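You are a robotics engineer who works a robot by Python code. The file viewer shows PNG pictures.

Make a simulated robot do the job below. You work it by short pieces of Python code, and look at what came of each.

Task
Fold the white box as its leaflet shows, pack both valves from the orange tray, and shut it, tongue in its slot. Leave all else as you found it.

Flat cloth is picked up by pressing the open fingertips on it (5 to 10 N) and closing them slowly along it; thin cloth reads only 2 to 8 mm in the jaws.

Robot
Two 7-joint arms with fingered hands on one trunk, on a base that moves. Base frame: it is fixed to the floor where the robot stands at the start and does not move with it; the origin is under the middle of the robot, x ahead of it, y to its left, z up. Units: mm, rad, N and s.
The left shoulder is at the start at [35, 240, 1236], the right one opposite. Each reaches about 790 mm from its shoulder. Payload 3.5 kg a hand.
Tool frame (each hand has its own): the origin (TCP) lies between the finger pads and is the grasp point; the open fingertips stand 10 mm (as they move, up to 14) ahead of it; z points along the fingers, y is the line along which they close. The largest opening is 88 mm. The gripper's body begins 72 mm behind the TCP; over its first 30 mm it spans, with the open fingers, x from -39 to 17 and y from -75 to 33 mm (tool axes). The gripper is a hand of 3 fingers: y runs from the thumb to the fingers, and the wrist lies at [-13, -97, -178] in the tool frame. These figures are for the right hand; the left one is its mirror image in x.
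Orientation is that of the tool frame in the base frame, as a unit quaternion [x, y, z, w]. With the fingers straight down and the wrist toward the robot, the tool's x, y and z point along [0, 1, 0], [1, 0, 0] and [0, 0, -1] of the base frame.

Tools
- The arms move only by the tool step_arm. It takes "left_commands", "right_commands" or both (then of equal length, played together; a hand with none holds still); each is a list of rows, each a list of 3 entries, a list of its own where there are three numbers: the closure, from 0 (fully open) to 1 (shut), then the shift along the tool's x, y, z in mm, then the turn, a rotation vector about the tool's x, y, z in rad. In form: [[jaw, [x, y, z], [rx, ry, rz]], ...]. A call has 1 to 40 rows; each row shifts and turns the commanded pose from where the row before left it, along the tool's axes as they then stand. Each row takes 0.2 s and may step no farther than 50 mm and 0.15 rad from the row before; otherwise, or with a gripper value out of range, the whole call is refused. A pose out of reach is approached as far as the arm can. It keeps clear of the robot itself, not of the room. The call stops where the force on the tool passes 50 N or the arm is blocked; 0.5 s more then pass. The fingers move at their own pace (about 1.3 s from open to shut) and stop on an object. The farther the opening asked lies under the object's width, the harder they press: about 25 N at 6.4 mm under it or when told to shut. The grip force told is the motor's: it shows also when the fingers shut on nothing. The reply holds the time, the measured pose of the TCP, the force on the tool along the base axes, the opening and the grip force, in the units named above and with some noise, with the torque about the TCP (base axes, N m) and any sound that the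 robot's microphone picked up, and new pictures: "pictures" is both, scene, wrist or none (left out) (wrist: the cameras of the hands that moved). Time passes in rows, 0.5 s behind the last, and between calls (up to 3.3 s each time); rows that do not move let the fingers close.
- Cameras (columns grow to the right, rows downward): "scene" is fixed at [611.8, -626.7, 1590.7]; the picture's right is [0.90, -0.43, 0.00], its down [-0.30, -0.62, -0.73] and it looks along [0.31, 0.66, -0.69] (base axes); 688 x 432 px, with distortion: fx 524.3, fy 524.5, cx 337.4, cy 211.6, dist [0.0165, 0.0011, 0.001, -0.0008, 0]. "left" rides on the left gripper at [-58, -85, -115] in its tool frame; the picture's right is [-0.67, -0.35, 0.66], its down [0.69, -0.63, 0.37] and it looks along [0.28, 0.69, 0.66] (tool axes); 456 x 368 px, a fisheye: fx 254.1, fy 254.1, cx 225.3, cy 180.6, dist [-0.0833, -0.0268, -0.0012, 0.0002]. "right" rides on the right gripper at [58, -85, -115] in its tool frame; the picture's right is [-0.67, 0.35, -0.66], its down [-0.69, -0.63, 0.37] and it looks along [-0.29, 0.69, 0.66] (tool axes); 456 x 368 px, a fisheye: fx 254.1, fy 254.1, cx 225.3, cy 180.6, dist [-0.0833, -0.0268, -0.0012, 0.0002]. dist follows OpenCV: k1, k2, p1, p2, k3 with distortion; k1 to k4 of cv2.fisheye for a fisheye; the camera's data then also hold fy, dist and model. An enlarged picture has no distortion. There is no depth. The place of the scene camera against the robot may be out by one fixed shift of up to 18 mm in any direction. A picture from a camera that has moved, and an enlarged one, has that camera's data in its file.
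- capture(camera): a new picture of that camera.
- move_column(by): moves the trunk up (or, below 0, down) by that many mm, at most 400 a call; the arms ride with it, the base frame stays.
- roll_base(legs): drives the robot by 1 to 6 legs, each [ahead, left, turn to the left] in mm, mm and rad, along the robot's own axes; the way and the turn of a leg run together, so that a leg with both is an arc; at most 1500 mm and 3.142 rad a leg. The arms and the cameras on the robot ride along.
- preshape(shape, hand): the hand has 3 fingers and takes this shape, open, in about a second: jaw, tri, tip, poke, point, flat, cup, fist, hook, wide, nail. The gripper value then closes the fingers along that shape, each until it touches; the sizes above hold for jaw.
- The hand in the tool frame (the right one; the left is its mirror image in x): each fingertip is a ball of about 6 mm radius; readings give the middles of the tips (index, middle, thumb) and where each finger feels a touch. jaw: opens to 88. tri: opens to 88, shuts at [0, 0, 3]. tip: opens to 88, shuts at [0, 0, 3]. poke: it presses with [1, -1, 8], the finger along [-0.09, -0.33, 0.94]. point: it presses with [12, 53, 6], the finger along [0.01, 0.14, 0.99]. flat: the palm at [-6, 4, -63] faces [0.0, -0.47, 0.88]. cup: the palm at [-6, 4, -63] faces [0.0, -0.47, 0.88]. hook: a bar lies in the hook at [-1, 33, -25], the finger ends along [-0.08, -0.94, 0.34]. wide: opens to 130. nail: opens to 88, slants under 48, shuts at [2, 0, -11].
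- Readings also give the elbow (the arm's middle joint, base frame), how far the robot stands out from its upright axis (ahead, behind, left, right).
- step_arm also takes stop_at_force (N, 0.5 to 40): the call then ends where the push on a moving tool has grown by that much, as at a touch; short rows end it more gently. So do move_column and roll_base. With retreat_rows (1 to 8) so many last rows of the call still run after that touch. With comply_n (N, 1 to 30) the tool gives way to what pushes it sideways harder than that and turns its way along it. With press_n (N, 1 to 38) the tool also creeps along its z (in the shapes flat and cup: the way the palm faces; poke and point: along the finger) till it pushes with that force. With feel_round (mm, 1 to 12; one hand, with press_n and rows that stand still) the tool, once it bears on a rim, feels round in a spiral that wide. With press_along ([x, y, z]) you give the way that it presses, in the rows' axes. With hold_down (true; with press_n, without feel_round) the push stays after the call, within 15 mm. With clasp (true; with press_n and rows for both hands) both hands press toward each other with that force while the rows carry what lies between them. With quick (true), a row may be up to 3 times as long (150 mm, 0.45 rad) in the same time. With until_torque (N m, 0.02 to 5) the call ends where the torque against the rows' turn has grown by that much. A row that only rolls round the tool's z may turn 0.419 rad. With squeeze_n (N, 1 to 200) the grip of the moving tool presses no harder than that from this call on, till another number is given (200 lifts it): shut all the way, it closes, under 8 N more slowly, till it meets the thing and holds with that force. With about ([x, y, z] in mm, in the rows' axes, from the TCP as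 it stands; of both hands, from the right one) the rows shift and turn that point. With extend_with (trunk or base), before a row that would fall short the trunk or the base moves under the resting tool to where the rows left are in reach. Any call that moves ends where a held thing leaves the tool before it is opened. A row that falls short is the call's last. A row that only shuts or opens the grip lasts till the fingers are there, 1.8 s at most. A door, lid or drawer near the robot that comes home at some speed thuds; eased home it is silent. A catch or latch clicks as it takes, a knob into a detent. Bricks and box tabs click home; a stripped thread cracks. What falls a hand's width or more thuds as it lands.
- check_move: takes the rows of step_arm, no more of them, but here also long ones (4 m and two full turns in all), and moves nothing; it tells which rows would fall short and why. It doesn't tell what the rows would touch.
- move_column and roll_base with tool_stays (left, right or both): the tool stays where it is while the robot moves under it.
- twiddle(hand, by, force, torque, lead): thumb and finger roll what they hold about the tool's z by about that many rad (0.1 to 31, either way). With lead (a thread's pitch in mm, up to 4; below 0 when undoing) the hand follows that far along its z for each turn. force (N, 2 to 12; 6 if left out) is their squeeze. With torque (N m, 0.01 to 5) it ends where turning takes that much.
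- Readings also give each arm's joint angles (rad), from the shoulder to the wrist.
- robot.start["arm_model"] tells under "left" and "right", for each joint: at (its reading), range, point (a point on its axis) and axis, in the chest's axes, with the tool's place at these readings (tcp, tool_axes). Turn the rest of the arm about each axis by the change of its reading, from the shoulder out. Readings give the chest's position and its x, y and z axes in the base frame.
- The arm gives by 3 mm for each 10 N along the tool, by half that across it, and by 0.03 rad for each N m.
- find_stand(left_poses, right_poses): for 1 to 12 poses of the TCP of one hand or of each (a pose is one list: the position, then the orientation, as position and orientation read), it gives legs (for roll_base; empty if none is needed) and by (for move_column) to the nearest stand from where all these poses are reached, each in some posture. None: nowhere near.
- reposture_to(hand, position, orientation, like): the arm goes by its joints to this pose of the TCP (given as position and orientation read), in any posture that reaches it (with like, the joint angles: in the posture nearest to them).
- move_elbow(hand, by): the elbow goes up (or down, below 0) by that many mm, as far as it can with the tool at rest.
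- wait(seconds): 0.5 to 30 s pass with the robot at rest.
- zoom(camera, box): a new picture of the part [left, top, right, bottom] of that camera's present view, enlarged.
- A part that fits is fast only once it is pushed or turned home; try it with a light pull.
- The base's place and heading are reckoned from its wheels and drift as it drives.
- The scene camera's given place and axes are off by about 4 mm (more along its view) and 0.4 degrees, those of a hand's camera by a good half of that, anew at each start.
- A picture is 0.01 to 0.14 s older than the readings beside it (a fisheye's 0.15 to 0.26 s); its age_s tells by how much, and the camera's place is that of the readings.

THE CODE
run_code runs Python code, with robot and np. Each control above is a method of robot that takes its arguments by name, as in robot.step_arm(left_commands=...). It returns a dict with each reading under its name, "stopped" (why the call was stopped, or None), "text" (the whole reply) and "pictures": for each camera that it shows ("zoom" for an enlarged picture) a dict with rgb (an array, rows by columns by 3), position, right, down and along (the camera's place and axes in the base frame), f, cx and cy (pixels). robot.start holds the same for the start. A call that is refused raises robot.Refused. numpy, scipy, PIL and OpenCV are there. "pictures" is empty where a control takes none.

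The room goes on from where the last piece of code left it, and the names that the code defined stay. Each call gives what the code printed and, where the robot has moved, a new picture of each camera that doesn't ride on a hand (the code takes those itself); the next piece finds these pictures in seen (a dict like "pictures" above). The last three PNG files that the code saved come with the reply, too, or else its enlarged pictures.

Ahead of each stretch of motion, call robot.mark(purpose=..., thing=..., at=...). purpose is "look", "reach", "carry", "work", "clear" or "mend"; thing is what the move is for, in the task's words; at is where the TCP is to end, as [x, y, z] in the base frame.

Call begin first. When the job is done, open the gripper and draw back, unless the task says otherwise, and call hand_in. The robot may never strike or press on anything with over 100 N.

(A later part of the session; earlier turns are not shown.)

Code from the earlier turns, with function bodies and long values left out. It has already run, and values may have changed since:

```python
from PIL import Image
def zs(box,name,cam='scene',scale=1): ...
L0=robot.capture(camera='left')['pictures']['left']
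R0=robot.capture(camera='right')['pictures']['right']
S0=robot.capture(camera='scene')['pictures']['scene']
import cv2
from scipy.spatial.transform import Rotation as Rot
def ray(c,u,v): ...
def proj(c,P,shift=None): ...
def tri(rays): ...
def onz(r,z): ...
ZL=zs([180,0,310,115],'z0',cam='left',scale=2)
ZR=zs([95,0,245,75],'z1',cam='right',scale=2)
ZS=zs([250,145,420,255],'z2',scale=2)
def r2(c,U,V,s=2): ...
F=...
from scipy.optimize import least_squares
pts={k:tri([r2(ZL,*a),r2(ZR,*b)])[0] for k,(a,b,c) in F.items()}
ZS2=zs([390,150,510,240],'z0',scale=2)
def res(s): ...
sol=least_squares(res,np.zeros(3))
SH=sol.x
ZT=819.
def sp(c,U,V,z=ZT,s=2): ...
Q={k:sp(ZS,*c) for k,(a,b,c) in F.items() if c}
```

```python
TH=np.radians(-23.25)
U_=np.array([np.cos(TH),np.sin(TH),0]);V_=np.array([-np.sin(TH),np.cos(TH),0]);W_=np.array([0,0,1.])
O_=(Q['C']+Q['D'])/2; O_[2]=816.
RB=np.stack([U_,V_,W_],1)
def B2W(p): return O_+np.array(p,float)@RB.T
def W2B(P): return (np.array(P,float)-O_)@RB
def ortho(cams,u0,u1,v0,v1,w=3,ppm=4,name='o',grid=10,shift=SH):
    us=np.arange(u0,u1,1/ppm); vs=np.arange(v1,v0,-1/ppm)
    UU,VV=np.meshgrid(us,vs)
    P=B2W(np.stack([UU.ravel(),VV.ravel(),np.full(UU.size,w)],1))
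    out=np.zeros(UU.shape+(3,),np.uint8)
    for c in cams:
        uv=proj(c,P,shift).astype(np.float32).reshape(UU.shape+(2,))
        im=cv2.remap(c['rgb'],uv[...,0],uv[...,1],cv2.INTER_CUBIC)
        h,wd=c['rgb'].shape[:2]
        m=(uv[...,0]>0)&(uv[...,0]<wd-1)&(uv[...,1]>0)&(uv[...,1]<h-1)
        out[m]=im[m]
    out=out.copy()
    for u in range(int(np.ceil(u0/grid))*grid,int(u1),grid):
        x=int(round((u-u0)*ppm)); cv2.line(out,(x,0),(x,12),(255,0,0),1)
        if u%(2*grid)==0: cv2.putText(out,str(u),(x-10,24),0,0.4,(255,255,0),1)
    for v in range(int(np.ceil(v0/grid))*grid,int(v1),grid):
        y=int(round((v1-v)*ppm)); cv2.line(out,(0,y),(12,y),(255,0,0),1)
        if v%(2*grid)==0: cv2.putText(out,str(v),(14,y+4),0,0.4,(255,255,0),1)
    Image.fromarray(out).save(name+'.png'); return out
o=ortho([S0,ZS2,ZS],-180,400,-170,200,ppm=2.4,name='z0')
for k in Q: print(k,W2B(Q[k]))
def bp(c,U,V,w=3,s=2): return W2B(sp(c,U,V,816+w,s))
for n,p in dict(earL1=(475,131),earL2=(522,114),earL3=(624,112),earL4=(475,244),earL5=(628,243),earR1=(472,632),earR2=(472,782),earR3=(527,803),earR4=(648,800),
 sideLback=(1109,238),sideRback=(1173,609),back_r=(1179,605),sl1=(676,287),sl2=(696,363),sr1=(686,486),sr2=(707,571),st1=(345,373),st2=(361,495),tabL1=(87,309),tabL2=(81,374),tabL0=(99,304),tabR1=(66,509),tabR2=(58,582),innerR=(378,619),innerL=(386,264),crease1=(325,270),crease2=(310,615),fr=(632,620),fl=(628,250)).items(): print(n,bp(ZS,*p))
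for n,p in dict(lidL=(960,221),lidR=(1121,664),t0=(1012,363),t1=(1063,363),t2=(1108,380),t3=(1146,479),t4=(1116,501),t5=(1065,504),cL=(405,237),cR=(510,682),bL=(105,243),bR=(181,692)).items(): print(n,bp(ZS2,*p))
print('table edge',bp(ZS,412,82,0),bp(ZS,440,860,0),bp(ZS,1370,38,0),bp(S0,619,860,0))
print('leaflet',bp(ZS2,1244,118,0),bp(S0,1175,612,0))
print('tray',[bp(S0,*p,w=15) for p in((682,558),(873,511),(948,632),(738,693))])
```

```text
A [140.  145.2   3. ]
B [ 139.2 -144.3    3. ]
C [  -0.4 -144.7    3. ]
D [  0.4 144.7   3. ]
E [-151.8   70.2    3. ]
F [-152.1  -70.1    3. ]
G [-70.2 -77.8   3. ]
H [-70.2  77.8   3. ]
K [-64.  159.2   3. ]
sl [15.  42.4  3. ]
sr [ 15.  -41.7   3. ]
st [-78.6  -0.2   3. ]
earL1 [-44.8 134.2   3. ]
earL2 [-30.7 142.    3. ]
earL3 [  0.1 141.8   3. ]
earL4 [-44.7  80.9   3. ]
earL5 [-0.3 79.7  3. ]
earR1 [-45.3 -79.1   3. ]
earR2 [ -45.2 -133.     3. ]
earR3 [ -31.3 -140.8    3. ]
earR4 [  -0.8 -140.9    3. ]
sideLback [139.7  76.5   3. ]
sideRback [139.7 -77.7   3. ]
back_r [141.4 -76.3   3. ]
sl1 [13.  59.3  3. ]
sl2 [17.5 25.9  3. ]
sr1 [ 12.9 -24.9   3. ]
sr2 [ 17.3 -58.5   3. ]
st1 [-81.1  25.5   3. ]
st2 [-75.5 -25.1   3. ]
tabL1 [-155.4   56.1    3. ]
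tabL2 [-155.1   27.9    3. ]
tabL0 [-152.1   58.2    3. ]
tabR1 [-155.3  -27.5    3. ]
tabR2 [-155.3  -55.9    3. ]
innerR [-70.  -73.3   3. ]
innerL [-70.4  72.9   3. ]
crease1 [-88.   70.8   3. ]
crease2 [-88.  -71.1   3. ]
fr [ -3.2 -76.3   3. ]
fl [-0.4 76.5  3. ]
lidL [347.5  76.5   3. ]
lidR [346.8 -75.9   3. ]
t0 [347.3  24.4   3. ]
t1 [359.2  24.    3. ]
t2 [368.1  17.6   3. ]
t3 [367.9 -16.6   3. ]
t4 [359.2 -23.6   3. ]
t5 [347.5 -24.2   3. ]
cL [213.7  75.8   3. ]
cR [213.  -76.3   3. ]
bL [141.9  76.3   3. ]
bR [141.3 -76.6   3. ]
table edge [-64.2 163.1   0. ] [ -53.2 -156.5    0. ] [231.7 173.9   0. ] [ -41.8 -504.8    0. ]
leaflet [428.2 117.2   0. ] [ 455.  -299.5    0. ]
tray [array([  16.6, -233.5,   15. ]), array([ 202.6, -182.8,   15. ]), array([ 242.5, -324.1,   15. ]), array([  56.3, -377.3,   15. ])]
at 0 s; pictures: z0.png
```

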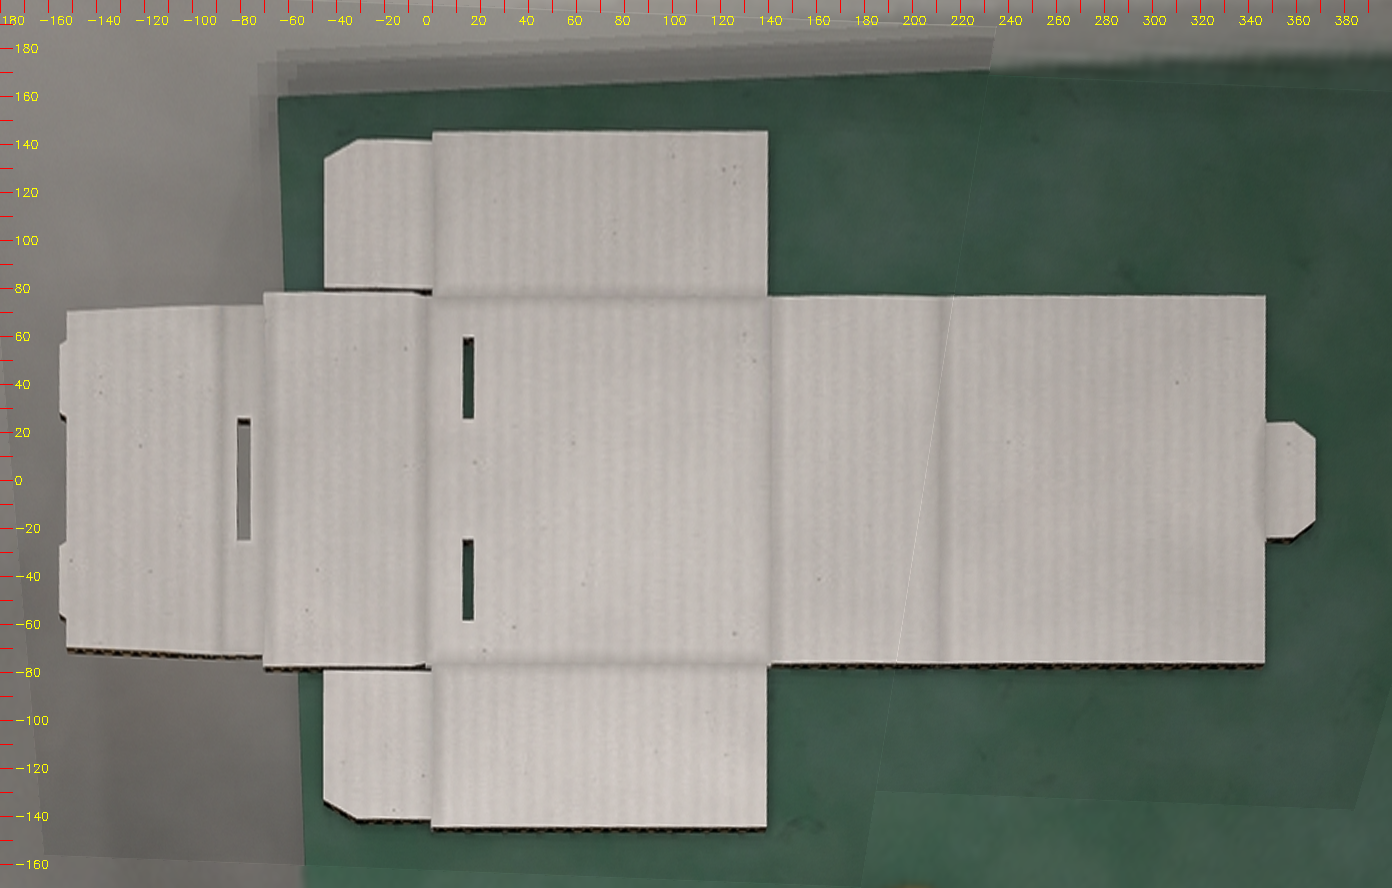

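```python
ZW=zs([0,300,320,400],'z0',scale=2)
ZL2=zs([200,40,420,260],'z1',cam='left',scale=2)
ZR2=zs([0,10,200,190],'z2',cam='right',scale=2)
print(W2B([0,0,816]))
```

```text
[-828.2 -517.     0. ]
at 0 s; pictures: z0.png, z1.png, z2.png
```

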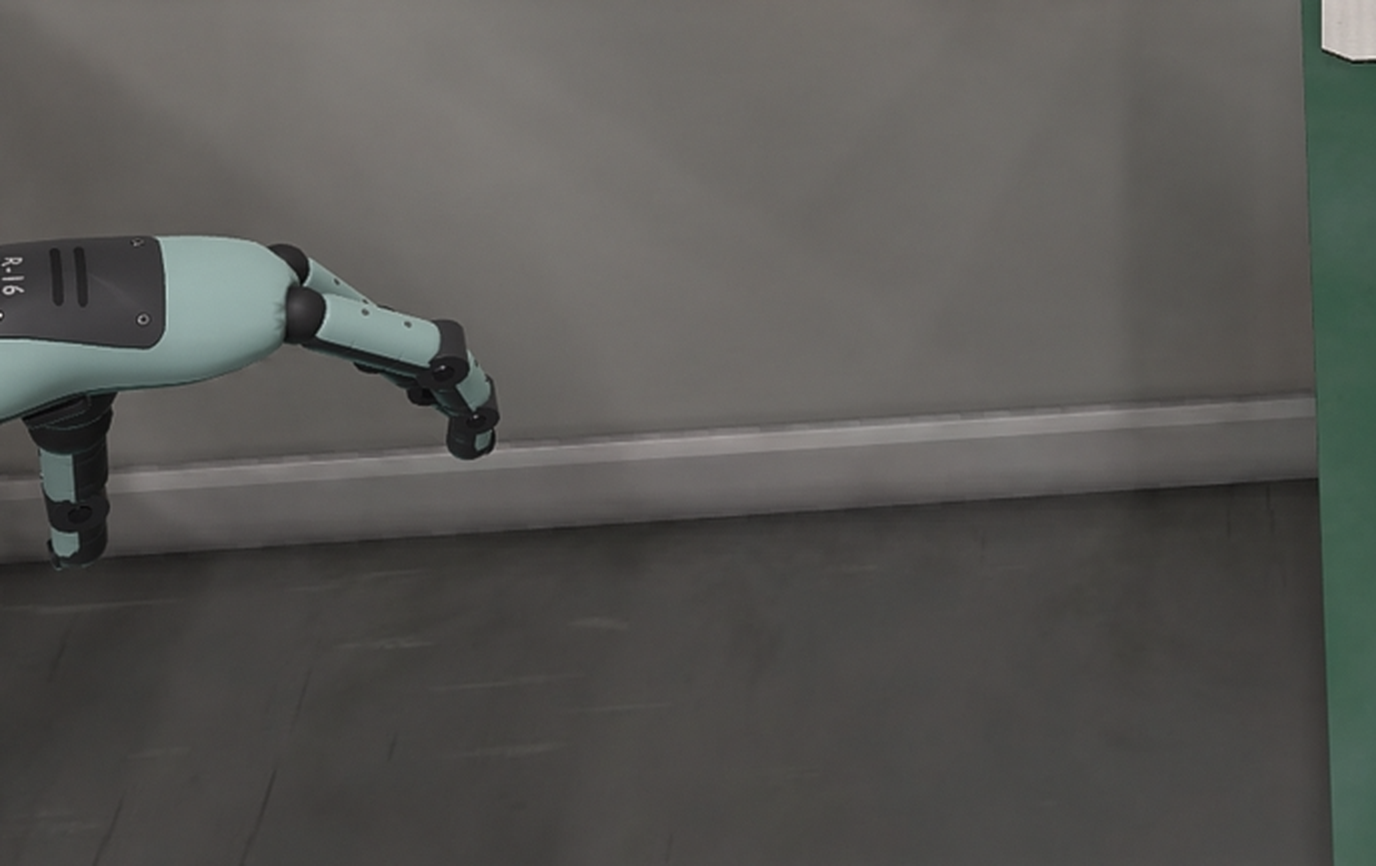

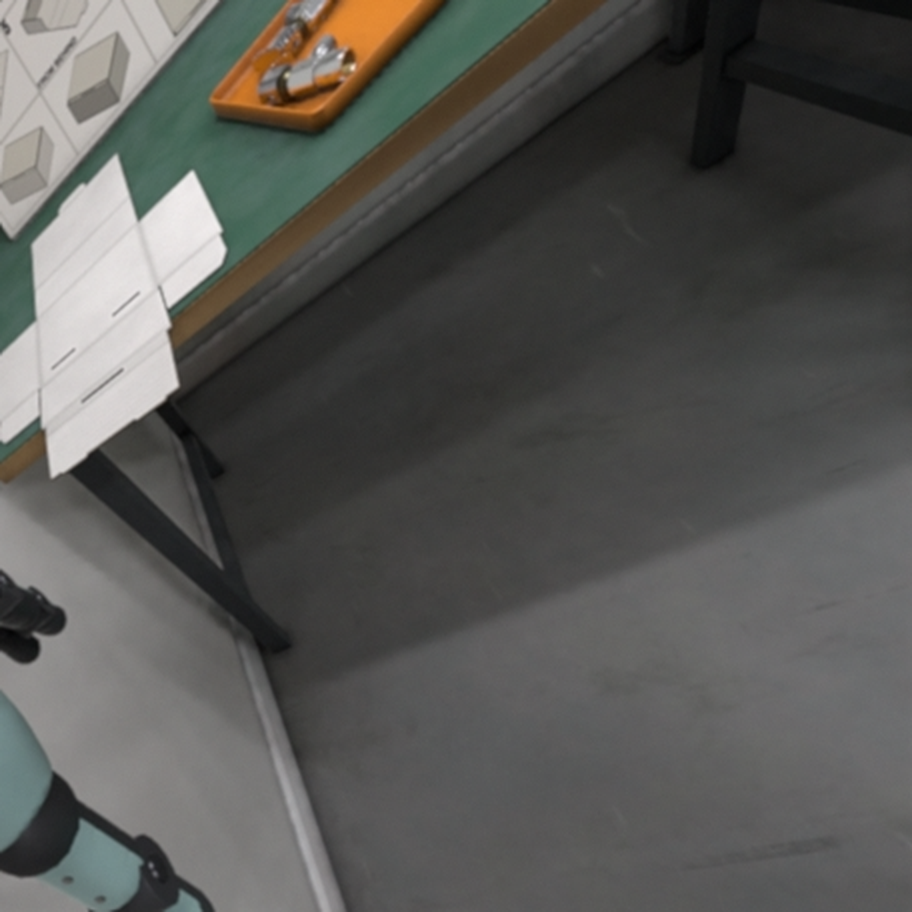

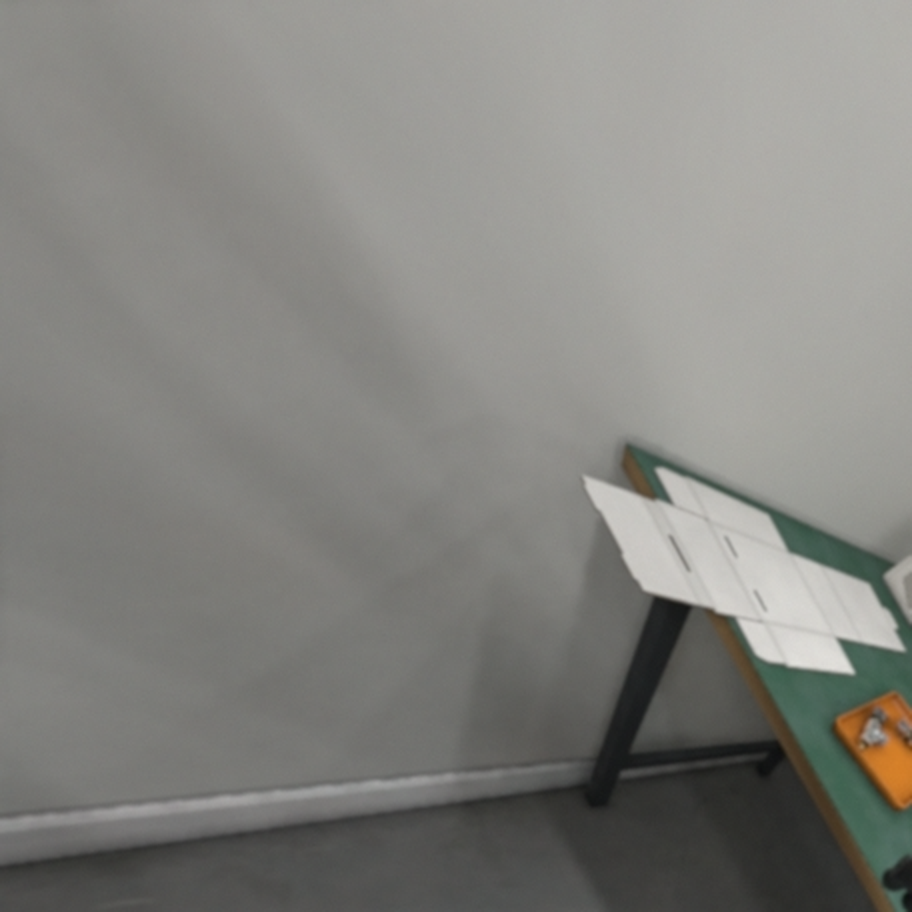

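```python
print('skirting',[bp(ZW,*p,w=-816) for p in((110,556),(700,518),(1315,478))])
print('skirt L',[W2B(onz(r2(ZL2,*p),0)) for p in((345,910),(270,680))],'R',[W2B(onz(r2(ZR2,*p),0)) for p in((0,866),(580,790))])
print('leg',W2B(onz(r2(ZL2,280,650),0)),W2B(onz(r2(ZR2,597,805),0)),W2B(onz(r2(ZL2,710,165),0)),W2B(onz(r2(ZL2,675,62),0)))
AM=robot.start['arm_model']
def fk(side,q,full=False):
    m=AM[side]; T=np.eye(4); P=[]; Ax=[]
    for i in range(7):
        a=np.array(m['axis'][i]);a=a/np.linalg.norm(a);p=np.array(m['point'][i])
        P.append(T[:3,:3]@p+T[:3,3]); Ax.append(T[:3,:3]@a)
        R=Rot.from_rotvec(a*(q[i]-m['at'][i])).as_matrix()
        Ti=np.eye(4);Ti[:3,:3]=R;Ti[:3,3]=p-R@p;T=T@Ti
    tp=T[:3,:3]@np.array(m['tcp'])+T[:3,3]; tR=T[:3,:3]@np.array(m['tool_axes']).T
    return (tp,tR,np.array(P),np.array(Ax)) if full else (tp,tR)
st=robot.start
Cp=np.array(st['chest position']);CR=np.array(st['chest axes']).T
for s in('left','right'):
    tp,tR,P,Ax=fk(s,st[s+'_joint angles'],True)
    print(Cp+CR@tp,st[s+'_position']); print(Cp+P@CR.T); print((P-tp)@tR); print(np.round(Ax@tR,2).tolist())
print(robot.check_move(left_commands=[[0,[0,100,0],[0,0,0]]]))
```

```text
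skirting [array([-1020.4,   131. ,  -816. ]), array([-568.2,  146.9, -816. ]), array([ -83.4,  164.2, -816. ])]
skirt L [array([-500.2,  147.8, -816. ]), array([ -52.5,  160.2, -816. ])] R [array([-701.4,  139.5, -816. ]), array([  -0.6,  150.6, -816. ])]
leg [   6.6  121.3 -816. ] [  19.2  101.7 -816. ] [ 615.4 -850.6 -816. ] [ 925.9 -954.1 -816. ]
[484.  281.3 987.1] [484.9, 282.9, 984.0]
[[  28.6  173.1 1235.1]
 [  37.   239.9 1236.4]
 [  70.3  254.1 1153.6]
 [ 174.3  289.3  971.4]
 [ 256.8  294.2 1020.3]
 [ 386.9  294.  1164.7]
 [ 420.   294.  1120.9]]
[[-108.8 -454.7 -249. ]
 [ -42.  -446.4 -250.2]
 [ -27.9 -413.3 -167.3]
 [   7.3 -309.7   15.1]
 [  12.4 -227.2  -33.7]
 [  12.6  -96.8 -177.8]
 [  12.7  -63.7 -133.9]]
[[-0.96, -0.02, 0.29], [-0.12, 0.93, -0.35], [-0.16, -0.37, -0.92], [-0.98, 0.13, 0.12], [-0.0, -0.67, 0.74], [-0.62, -0.78, -0.04], [-0.0, -0.6, -0.8]]
[ 476.2 -173.1 1046.4] [478.1, -172.5, 1044.3]
[[  28.6 -172.9 1235.1]
 [  40.4 -239.2 1238.1]
 [  82.3 -216.  1161.5]
 [ 205.4 -161.3  996.7]
 [ 277.5 -164.4 1059.9]
 [ 379.2 -185.4 1224.2]
 [ 412.4 -185.5 1180.3]]
[[  -0.4 -447.5 -189. ]
 [ -66.7 -435.7 -191.9]
 [ -43.4 -393.8 -115.3]
 [  11.7 -270.9   49.5]
 [   8.5 -198.7  -13.6]
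 [ -12.7  -96.9 -177.9]
 [ -12.7  -63.7 -134. ]]
[[-0.96, 0.02, -0.29], [-0.17, -0.84, 0.51], [0.26, 0.46, 0.85], [-0.97, 0.15, 0.21], [-0.11, 0.52, -0.84], [-0.55, 0.84, -0.0], [0.0, 0.6, 0.8]]
{'stopped': None, 'text': 'every row is in reach\nleft fingertips at the last pose, as now bent (base frame): [[632.0, 277.0, 984.0], [633.0, 291.0, 983.0], [533.0, 282.0, 985.0]]', 'every row is in reach': '', 'left fingertips at the last pose, as now bent (base frame)': [[632.0, 277.0, 984.0], [633.0, 291.0, 983.0], [533.0, 282.0, 985.0]], 'pictures': {}}
at 0 s; pictures: scene
```

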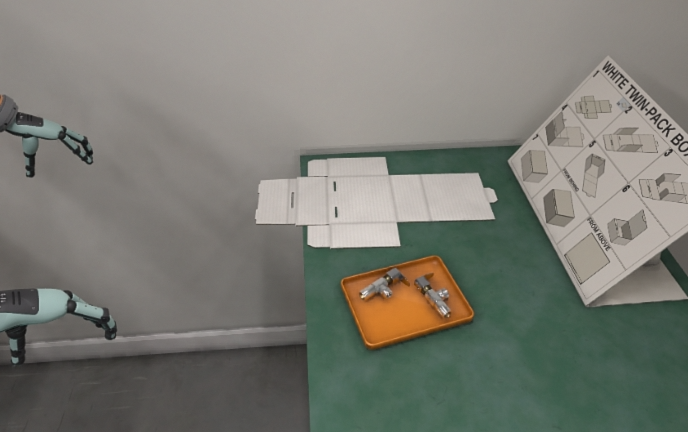

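```python
HR=zs([0,275,135,375],'z0',scale=2)
HL=zs([0,85,120,190],'z1',scale=2)
def pose(r,s): return np.array(r[s+'_position']),Rot.from_quat(r[s+'_orientation']).as_matrix()
def toolpt(c,U,V,s,x,r=st):
    p,R=pose(r,s); o,d=r2(c,U,V); o=(o+SH-p)@R; d=d@R
    return o+d*(x-o[0])/d[0]
for s,c in(('right',HR),('left',HL)):
    p,R=pose(st,s); print(s,proj(c,p+np.array(st[s+'_fingertips'])@R.T,SH)*2+.5)
```

```text
right [[1050.7  408.1]
 [1070.2  481.8]
 [ 281.3  701.9]]
left [[857.1 612.3]
 [858.3 576.9]
 [379.9 709.5]]
at 0 s; pictures: z0.png, z1.png
```

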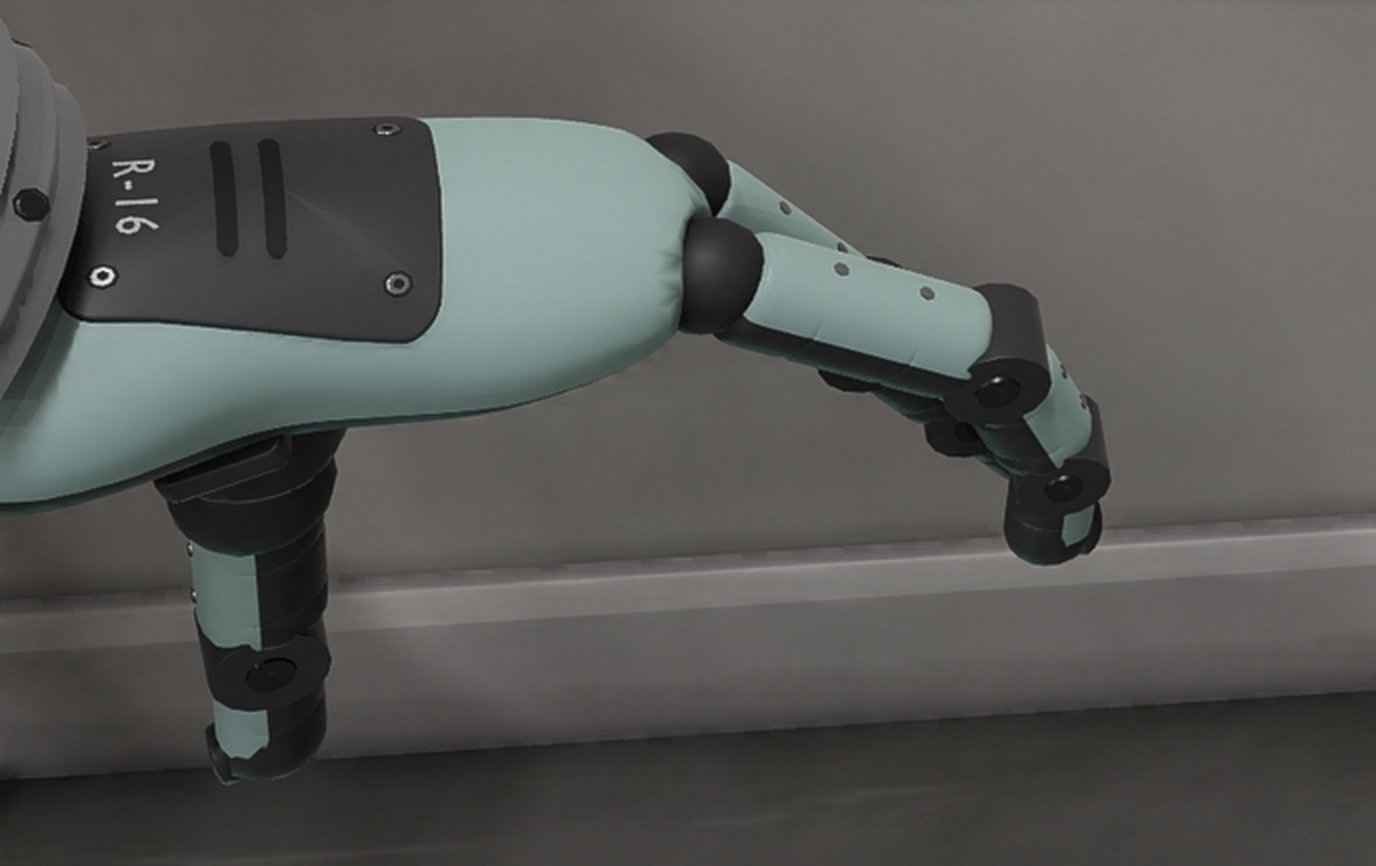

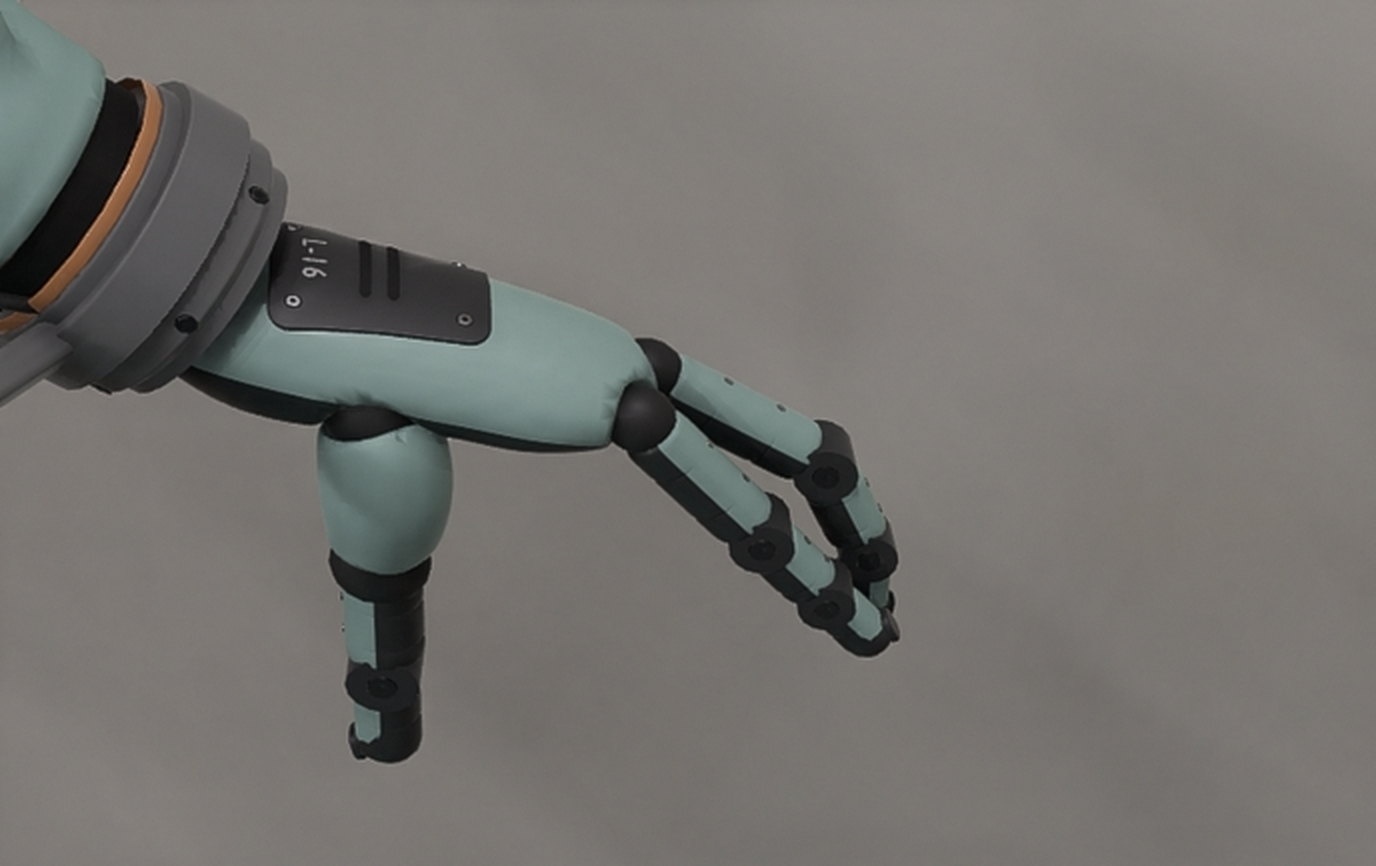

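```python
def tray_(c,U,V,s,off):
    p,R=pose(st,s); o,d=r2(c,U+off[0],V+off[1]); o=(o+SH-p)@R; d=d@R
    if s=='left': o=o*[-1,1,1]; d=d*[-1,1,1]
    return o,d
JJ={'mMCP':((712,272),(650,368)),'mPIP':((1000,355),(826,460)),'mDIP':((1062,460),(871,548)),'mtip':((1052,518),(866,592)),
'iMCP':((680,180),(642,416)),'iPIP':((862,325),(763,535)),'iDIP':((965,405),(828,597)),
'tMCP':((250,480),(381,565)),'tIP':((265,645),(382,675)),'ttip':((270,732),(388,728))}
for k,(a,b) in JJ.items():
    print(k,*tri([tray_(HR,*a,'right',(14,-33)),tray_(HL,*b,'left',(-8,-16))]))
print('tCMC',toolpt(HL,367,404,'left',-5),'flange',toolpt(HL,170,66,'left',13),toolpt(HL,85,370,'left',13),toolpt(HL,280,200,'left',13))
```

```text
mMCP [ -8.   26.7 -65.8] [0.20403644223232234, 0.20403644223235734]
mPIP [ -8.6  52.7 -33.4] [0.17072208033848987, 0.1707220803385215]
mDIP [-8.7 54.2 -8.5] [0.6047820185547715, 0.6047820185547699]
mtip [-8.8 49.8  2.6] [0.6124191225390566, 0.6124191225390271]
iMCP [ 10.   23.9 -65.4] [0.18434725501179713, 0.1843472550118019]
iPIP [  8.3  36.1 -29.2] [0.548241279527336, 0.5482412795272963]
iDIP [ 6.5 43.4 -8.6] [0.6008514813467178, 0.6008514813467272]
tMCP [  5.  -36.1 -41.9] [0.28826497091347986, 0.2882649709135125]
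tIP [  2.3 -45.7 -13.5] [0.22193775558551646, 0.22193775558546894]
ttip [  0.2 -50.2   1.2] [0.2060071241648412, 0.20600712416486133]
tCMC [ -5.  -24.6 -75.7] flange [  13.   -33.3 -148.1] [ 13.  -73.  -87.2] [  13.   -25.8 -115.1]
at 0 s; pictures: none, as the robot has not moved
```

```python
from scipy.spatial.transform import Slerp
from scipy.interpolate import PchipInterpolator, CubicSpline
rad=np.radians
def Rz(a): return Rot.from_euler('z',a,degrees=True).as_matrix()
def Rx(a): return Rot.from_euler('x',a,degrees=True).as_matrix()
def Ry(a): return Rot.from_euler('y',a,degrees=True).as_matrix()
DOWN=np.array([[0,1,0],[1,0,0],[0,0,-1.]]).T
def ori(yaw=0,tilt=0,roll=0):
    # tool down, wrist behind; tilt>0 swings the fingers forward; roll about tool y
    return Rz(yaw)@DOWN@Rx(-tilt)@Ry(roll)
def ik(side,p,R,q0,it=60,qrest=None,k=0.0):
    q=np.array(q0,float); lim=np.array(AM[side]['range'])
    for _ in range(it):
        tp,tR,P,Ax=fk(side,q,True)
        e=np.r_[(p-tp)/300,Rot.from_matrix(R@tR.T).as_rotvec()]
        J=np.r_[np.cross(Ax,tp-P).T/300,Ax.T]
        Ji=J.T@np.linalg.inv(J@J.T+1e-3*np.eye(6))
        dq=Ji@e
        if qrest is not None: dq+=k*(np.eye(7)-Ji@J)@(qrest-q)
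        dq*=min(1,0.25/(np.abs(dq).max()+1e-9)); q=np.clip(q+dq,lim[:,0],lim[:,1])
        if np.abs(dq).max()<1e-4: break
    tp,tR,P,Ax=fk(side,q,True)
    return q,np.linalg.norm(p-tp),np.degrees(Rot.from_matrix(R@tR.T).magnitude()),P
def test(stand,poses,dz=0):
    c=np.array([stand[0],stand[1],420.+dz]); Rc=Rz(stand[2])@CR
    qs={s:np.array(st[s+'_joint angles']) for s in('left','right')}
    for n,s,p,R in poses:
        q,e,er,P=ik(s,Rc.T@(np.array(p,float)-c),Rc.T@R,qs[s],qrest=np.array(st[s+'_joint angles']),k=0.05,it=150); qs[s]=q
        print(n,s,'err %.0f %.0f'%(e,er),np.round(q,2).tolist(),'elbow',c+Rc@P[3],'wrist',c+Rc@P[5])
print(ori(0,30)[:,2])
Rh=Rz(-25)@Ry(-45)@ori(90)
poses=[('drag0','left',(70,10,12),ori(5)),('drag1','left',(-30,-45,12),ori(5)),
('rwall0','right',np.array([-85,-190,-7])-ori(65,50)@[12,52,0],ori(65,50)),('rwall1','right',np.array([-70,-95,45])-ori(75,25)@[12,52,0],ori(75,25)),
('hold','right',(10,-55,12),ori(70)),('hook0','left',np.array([-85,80,-7])-Rh@[0,33,-9],Rh),('hook1','left',np.array([-85,-15,45])-Rh@[0,33,-9],Rh),
('front0','left',np.array([-165,-55,-8])-ori(5,50)@[8,52,-33],ori(5,50)),('front1','left',(-30,-55,50),ori(3)),('valve','right',(180,-290,15),ori(30)),('lid','right',(240,-125,40),ori(60,35))]
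test((-430,-305,29),poses)
zb=zs([396,230,456,340],'z0',cam='left'); zb2=zs([0,240,70,368],'z1',cam='right')
print(onz(ray(L0,423,305),250),onz(ray(R0,46,335),250))
```

```text
[ 0.5  0.  -0.9]
drag0 left err 0 0 [0.71, -0.01, -0.27, 1.07, 0.52, -1.19, 0.36] elbow [-314.    -8.8  194. ] wrist [-27.6  14.2 189.8]
drag1 left err 0 0 [0.35, 0.04, -0.44, 1.63, 0.49, -1.44, 0.56] elbow [-409.7  -29.8  136.9] wrist [-127.5  -40.8  189.8]
rwall0 right err 0 0 [-0.23, 0.41, -0.6, 1.59, -0.14, 0.47, 0.07] elbow [-287.2 -621.2  142.5] wrist [-160.7 -410.6   -6.6]
rwall1 right err 0 0 [-0.11, 0.02, -0.32, 1.92, 0.87, -0.99, -0.45] elbow [-302.7 -506.8  117.4] wrist [-100.6 -304.3  143.4]
hold right err 0 0 [0.48, -0.1, -0.28, 1.39, 0.61, -1.38, 0.1] elbow [-178.7 -381.3  155.5] wrist [ -11.3 -150.4  190. ]
hook0 left err 0 0 [-0.08, -0.35, 0.15, 1.76, 0.36, -0.79, 0.65] elbow [-474.7 -167.5  132.9] wrist [-256.1   16.7  103.4]
hook1 left err 0 0 [-0.29, -0.33, -0.27, 1.97, -0.04, -0.87, 1.12] elbow [-515.9 -200.4  142.4] wrist [-256.1  -78.3  155.4]
front0 left err 0 0 [-0.3, 0.2, -0.51, 1.48, -0.03, 0.51, -0.21] elbow [-609.3  -80.7  131.5] wrist [-371.1  -68.3  -28.7]
front1 left err 0 0 [0.38, 0.02, -0.43, 1.72, 0.56, -1.6, 0.6] elbow [-400.4  -31.7  139.9] wrist [-127.3  -47.4  227.8]
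valve right err 0 0 [0.36, 0.15, 0.14, 1.53, 0.56, -1.42, 0.35] elbow [-152.1 -473.5  143.9] wrist [ 102.4 -349.4  193. ]
lid right err 0 0 [0.73, -0.04, 0.6, 0.86, 1.17, -0.89, -1.2] elbow [-106.2 -374.1  196.2] wrist [ 160.1 -288.4  130.4]
[221.3 193.5 250. ] [ 140.7 -194.   250. ]
at 0 s; pictures: z0.png, z1.png
```

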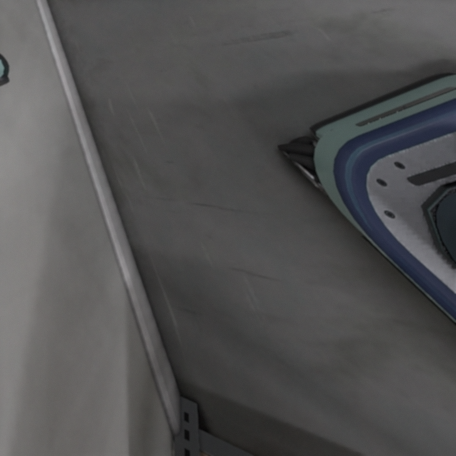

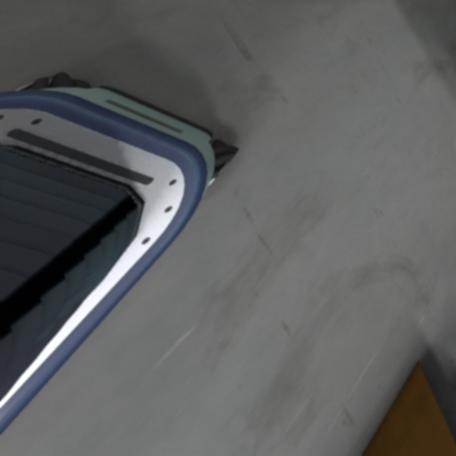

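```python
print(onz(r2(zb2,140,200,1),280),onz(r2(zb2,210,160,1),250),onz(r2(zb,424,210,1),280),onz(r2(zb,315,145,1),250))
zb3=zs([0,150,200,368],'z0',cam='right',scale=1.5)
zb4=zs([0,300,40,368],'z1',cam='right',scale=1.5)
```

```text
[ 158.7 -110.4  280. ] [ 218.1 -148.4  250. ] [152.8 123.3 280. ] [232.6 149.3 250. ]
at 0 s; pictures: z0.png, z1.png
```

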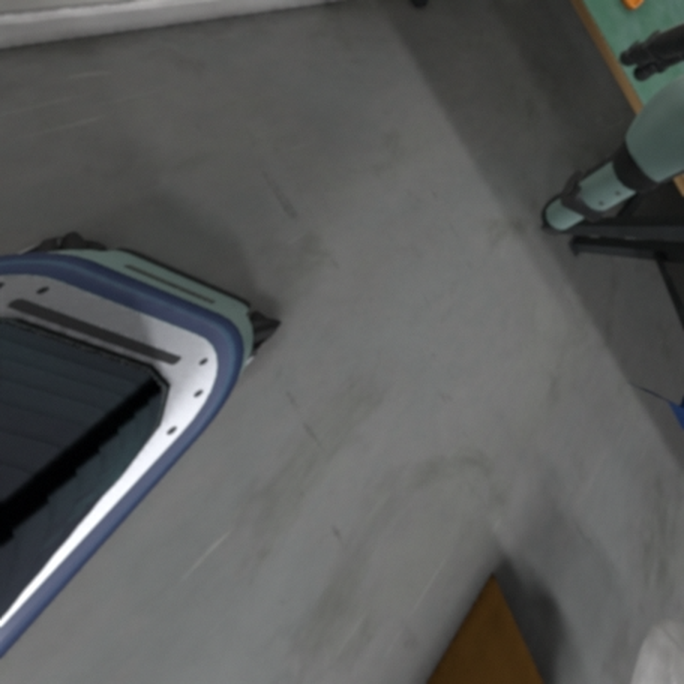

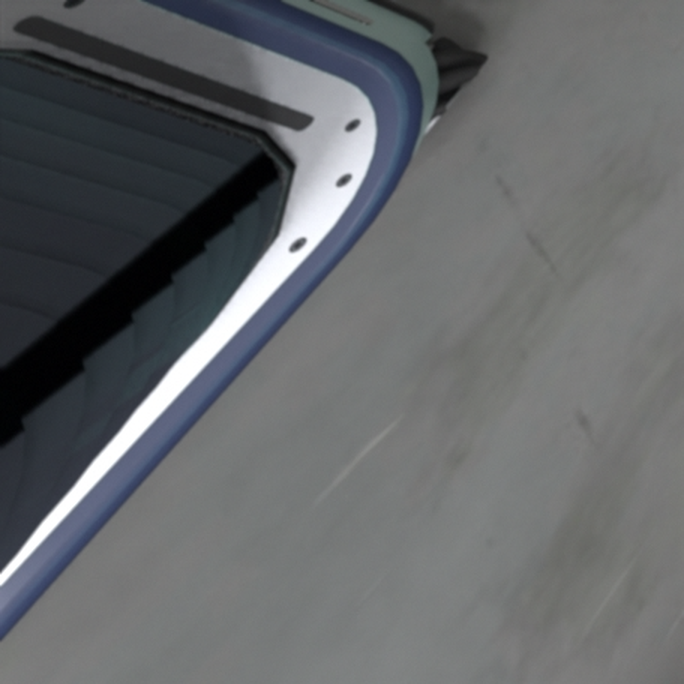

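```python
S={'r':st,'cmd':{s:pose(st,s) for s in('left','right')},'jaw':{'left':0.,'right':0.}}
def show(r,sides=('left','right')):
    print('t',r.get('clock'),'stopped:',r.get('stopped'))
    for s in sides:
        if s+'_position' not in r: continue
        p,R=pose(r,s)
        print(s,'tcp',W2B(p),'F',np.array(r[s+'_force'])@RB,'T',np.round(np.array(r[s+'_torque'])@RB,2).tolist(),'w',r[s+'_grip_width'],'ff',r[s+'_finger_force'],'elbow',W2B(r[s+'_elbow']))
        print('   tips',W2B(p+np.array(r[s+'_fingertips'])@R.T).round(1).tolist(),'q',r[s+'_joint angles'])
    known=('clock','position','orientation','_force','torque','grip_width','shape','fingertips','joint angles','elbow','trunk travel','robot x','stands out','chest ')
    for l in r['text'].split('\n'):
        if not any(k in l.split(':')[0] for k in known): print('  >',l)
def dense(start,wps,n=400):
    # wps: (p,R,jaw) in world; smooth curve through them
    P=np.array([start[0]]+[w[0] for w in wps]); Rs=Rot.from_matrix([start[1]]+[w[1] for w in wps]); J=np.array([start[2]]+[w[2] for w in wps],float)
    d=np.maximum(np.maximum(np.linalg.norm(np.diff(P,axis=0),axis=1),(Rs[:-1].inv()*Rs[1:]).magnitude()*300),1e-3)
    s=np.r_[0,np.cumsum(d)]
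    fp=PchipInterpolator(s,P) if len(s)>2 else (lambda t:P[0]+np.outer(t/s[-1],P[1]-P[0]))
    sl=Slerp(s,Rs)
    return s,fp,sl,(lambda t:np.interp(t,s,J))
def sample(start,wps,step=35,n=None,ease=True):
    s,fp,sl,fj=dense(start,wps); Lh=s[-1]
    if n is None: n=max(1,int(np.ceil(Lh/step*(1.25 if ease else 1))))
    x=np.arange(1,n+1)/n
    if ease and n>3:
        a=0.2; vm=1/(1-a)
        x=np.where(x<a,vm*x*x/(2*a),np.where(x>1-a,1-vm*(1-x)**2/(2*a),vm*(x-a/2)))
    t=np.clip(x*Lh,0,Lh)
    return list(zip(fp(t),sl(t).as_matrix(),fj(t)))
def torows(start,seq):
    p,R=start[:2]; rows=[]
    for q,Q_,j in seq:
        rows.append([float(np.clip(j,0,1)),(R.T@(q-p)).round(3).tolist(),Rot.from_matrix(R.T@Q_).as_rotvec().round(5).tolist()]); p,R=q,Q_
    return rows
def BP(p,R,j): return (B2W(p),RB@R,j)
def cur(s): return (*S['cmd'][s],S['jaw'][s])
def sync(s): S['cmd'][s]=pose(S['r'],s)
def play(seqs,pics='none',quiet=False,**kw):
    args={s+'_commands':torows(cur(s),q) for s,q in seqs.items()}
    if pics!='none': kw['pictures']=pics
    r=robot.step_arm(**args,**kw); S['r']=r
    for s,q in seqs.items():
        S['jaw'][s]=float(q[-1][2])
        if r['stopped'] or 'press_n' in kw or 'comply_n' in kw: sync(s)
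        else:
            S['cmd'][s]=(q[-1][0],q[-1][1]); p,R=pose(r,s)
            e=np.linalg.norm(p-q[-1][0]); a=np.degrees(Rot.from_matrix(R.T@q[-1][1]).magnitude())
            if e>2.5 or a>1.2: print('  off',s,(p-q[-1][0])@RB,round(a,1))
    if not quiet: show(r,tuple(seqs))
    return r
def plan(step=35,ease=True,**wps):
    n=max(len(sample(cur(s),w,step,ease=ease)) for s,w in wps.items())
    return {s:sample(cur(s),w,step,n=n,ease=ease) for s,w in wps.items()}
def check(seqs):
    print(robot.check_move(**{s+'_commands':torows(cur(s),q) for s,q in seqs.items()})['text'])
tgt=np.array([530,85,965.])
robot.mark(purpose='reach',thing='white box',at=B2W([70,10,12]).tolist())
r=play(plan(left=[(tgt,ori(-24),1.0)]))
goal=B2W([-430,-305,0]); print(goal)
r=robot.roll_base(legs=[[float(goal[0]+3),float(goal[1]-2-23),0.098]]); S['r']=r; sync('left');sync('right'); show(r)
print(r['robot x, y, heading'],r['chest position'],r['chest axes'])
```

```text
t 2.1 stopped: None
left tcp [-374.7 -230.6  148.2] F [-0.8  0.3 -0.3] T [-0.01, -0.03, 0.02] w 0.0 ff 0.0 elbow [-721.7 -176.4  191. ]
   tips [[-369.9, -236.3, 144.5], [-370.6, -221.6, 144.1], [-383.5, -230.2, 145.8]] q [0.654, 0.204, -0.3, 1.719, 0.932, -1.855, 0.745]
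  > left joints allow a turn about the tool's z of: [2.094, -1.047]
[449.5  37.6 816. ]
t 6.3 stopped: None
left tcp [ -5.5  26.4 149.1] F [ 0.1  0.2 -0.1] T [0.0, 0.0, -0.01] w 0.0 ff 25.0 elbow [-356.9   41.8  190.6]
   tips [[-7.3, 21.0, 147.4], [-7.1, 36.1, 146.6], [-4.6, 27.9, 148.5]] q [0.656, 0.204, -0.298, 1.719, 0.932, -1.859, 0.747]
right tcp [  74.3 -224.1  227.9] F [0.5 0.4 0.2] T [-0.01, -0.01, -0.01] w 87.6 ff 0.0 elbow [-159.3 -363.3  176.2]
   tips [[115.0, -196.1, 226.0], [121.8, -207.4, 225.2], [29.9, -248.8, 226.9]] q [0.616, -0.141, 0.108, 2.096, 0.82, -2.564, 0.993]
[452.4, 33.9, 0.099] [442.5, 36.0, 1234.5] [[0.9931, 0.1013, -0.0596], [-0.1015, 0.9948, -0.0002], [0.0593, 0.0063, 0.9982]]
at 6 s; pictures: scene
```

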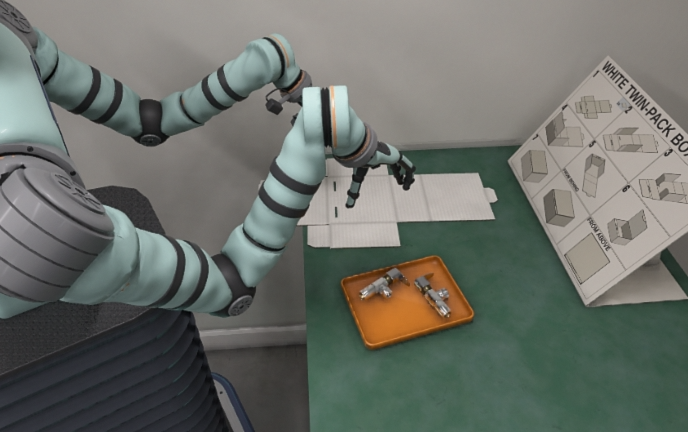

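```python
def cap(cam,name=None,scale=2):
    q=robot.capture(camera=cam)['pictures'][cam]
    if name:
        im=Image.fromarray(q['rgb']); im.resize((int(im.width*scale),int(im.height*scale)),Image.LANCZOS).save(name+'.png')
    return q
L1=cap('left','z0');R1=cap('right','z1')
rx,ry,rh=r['robot x, y, heading']
for z in(650,700,750,800,850):
    print(z,[((sp(S0,*p,z=z,s=1)-[rx,ry,0])@Rz(np.degrees(rh))) for p in((137,190),(178,272),(118,186))])
HL1=zs([320,140,430,215],'z2',scale=2)
```

```text
650 [array([190.5, 525.8, 650. ]), array([190.4, 188.8, 650. ]), array([151.1, 569. , 650. ])]
700 [array([185.5, 461.5, 700. ]), array([185.4, 142.6, 700. ]), array([148.2, 502.5, 700. ])]
750 [array([180.6, 397.2, 750. ]), array([180.5,  96.4, 750. ]), array([145.4, 435.9, 750. ])]
800 [array([175.6, 332.9, 800. ]), array([175.5,  50.1, 800. ]), array([142.5, 369.3, 800. ])]
850 [array([170.6, 268.7, 850. ]), array([170.5,   3.9, 850. ]), array([139.7, 302.7, 850. ])]
at 6 s; pictures: z0.png, z1.png, z2.png
```

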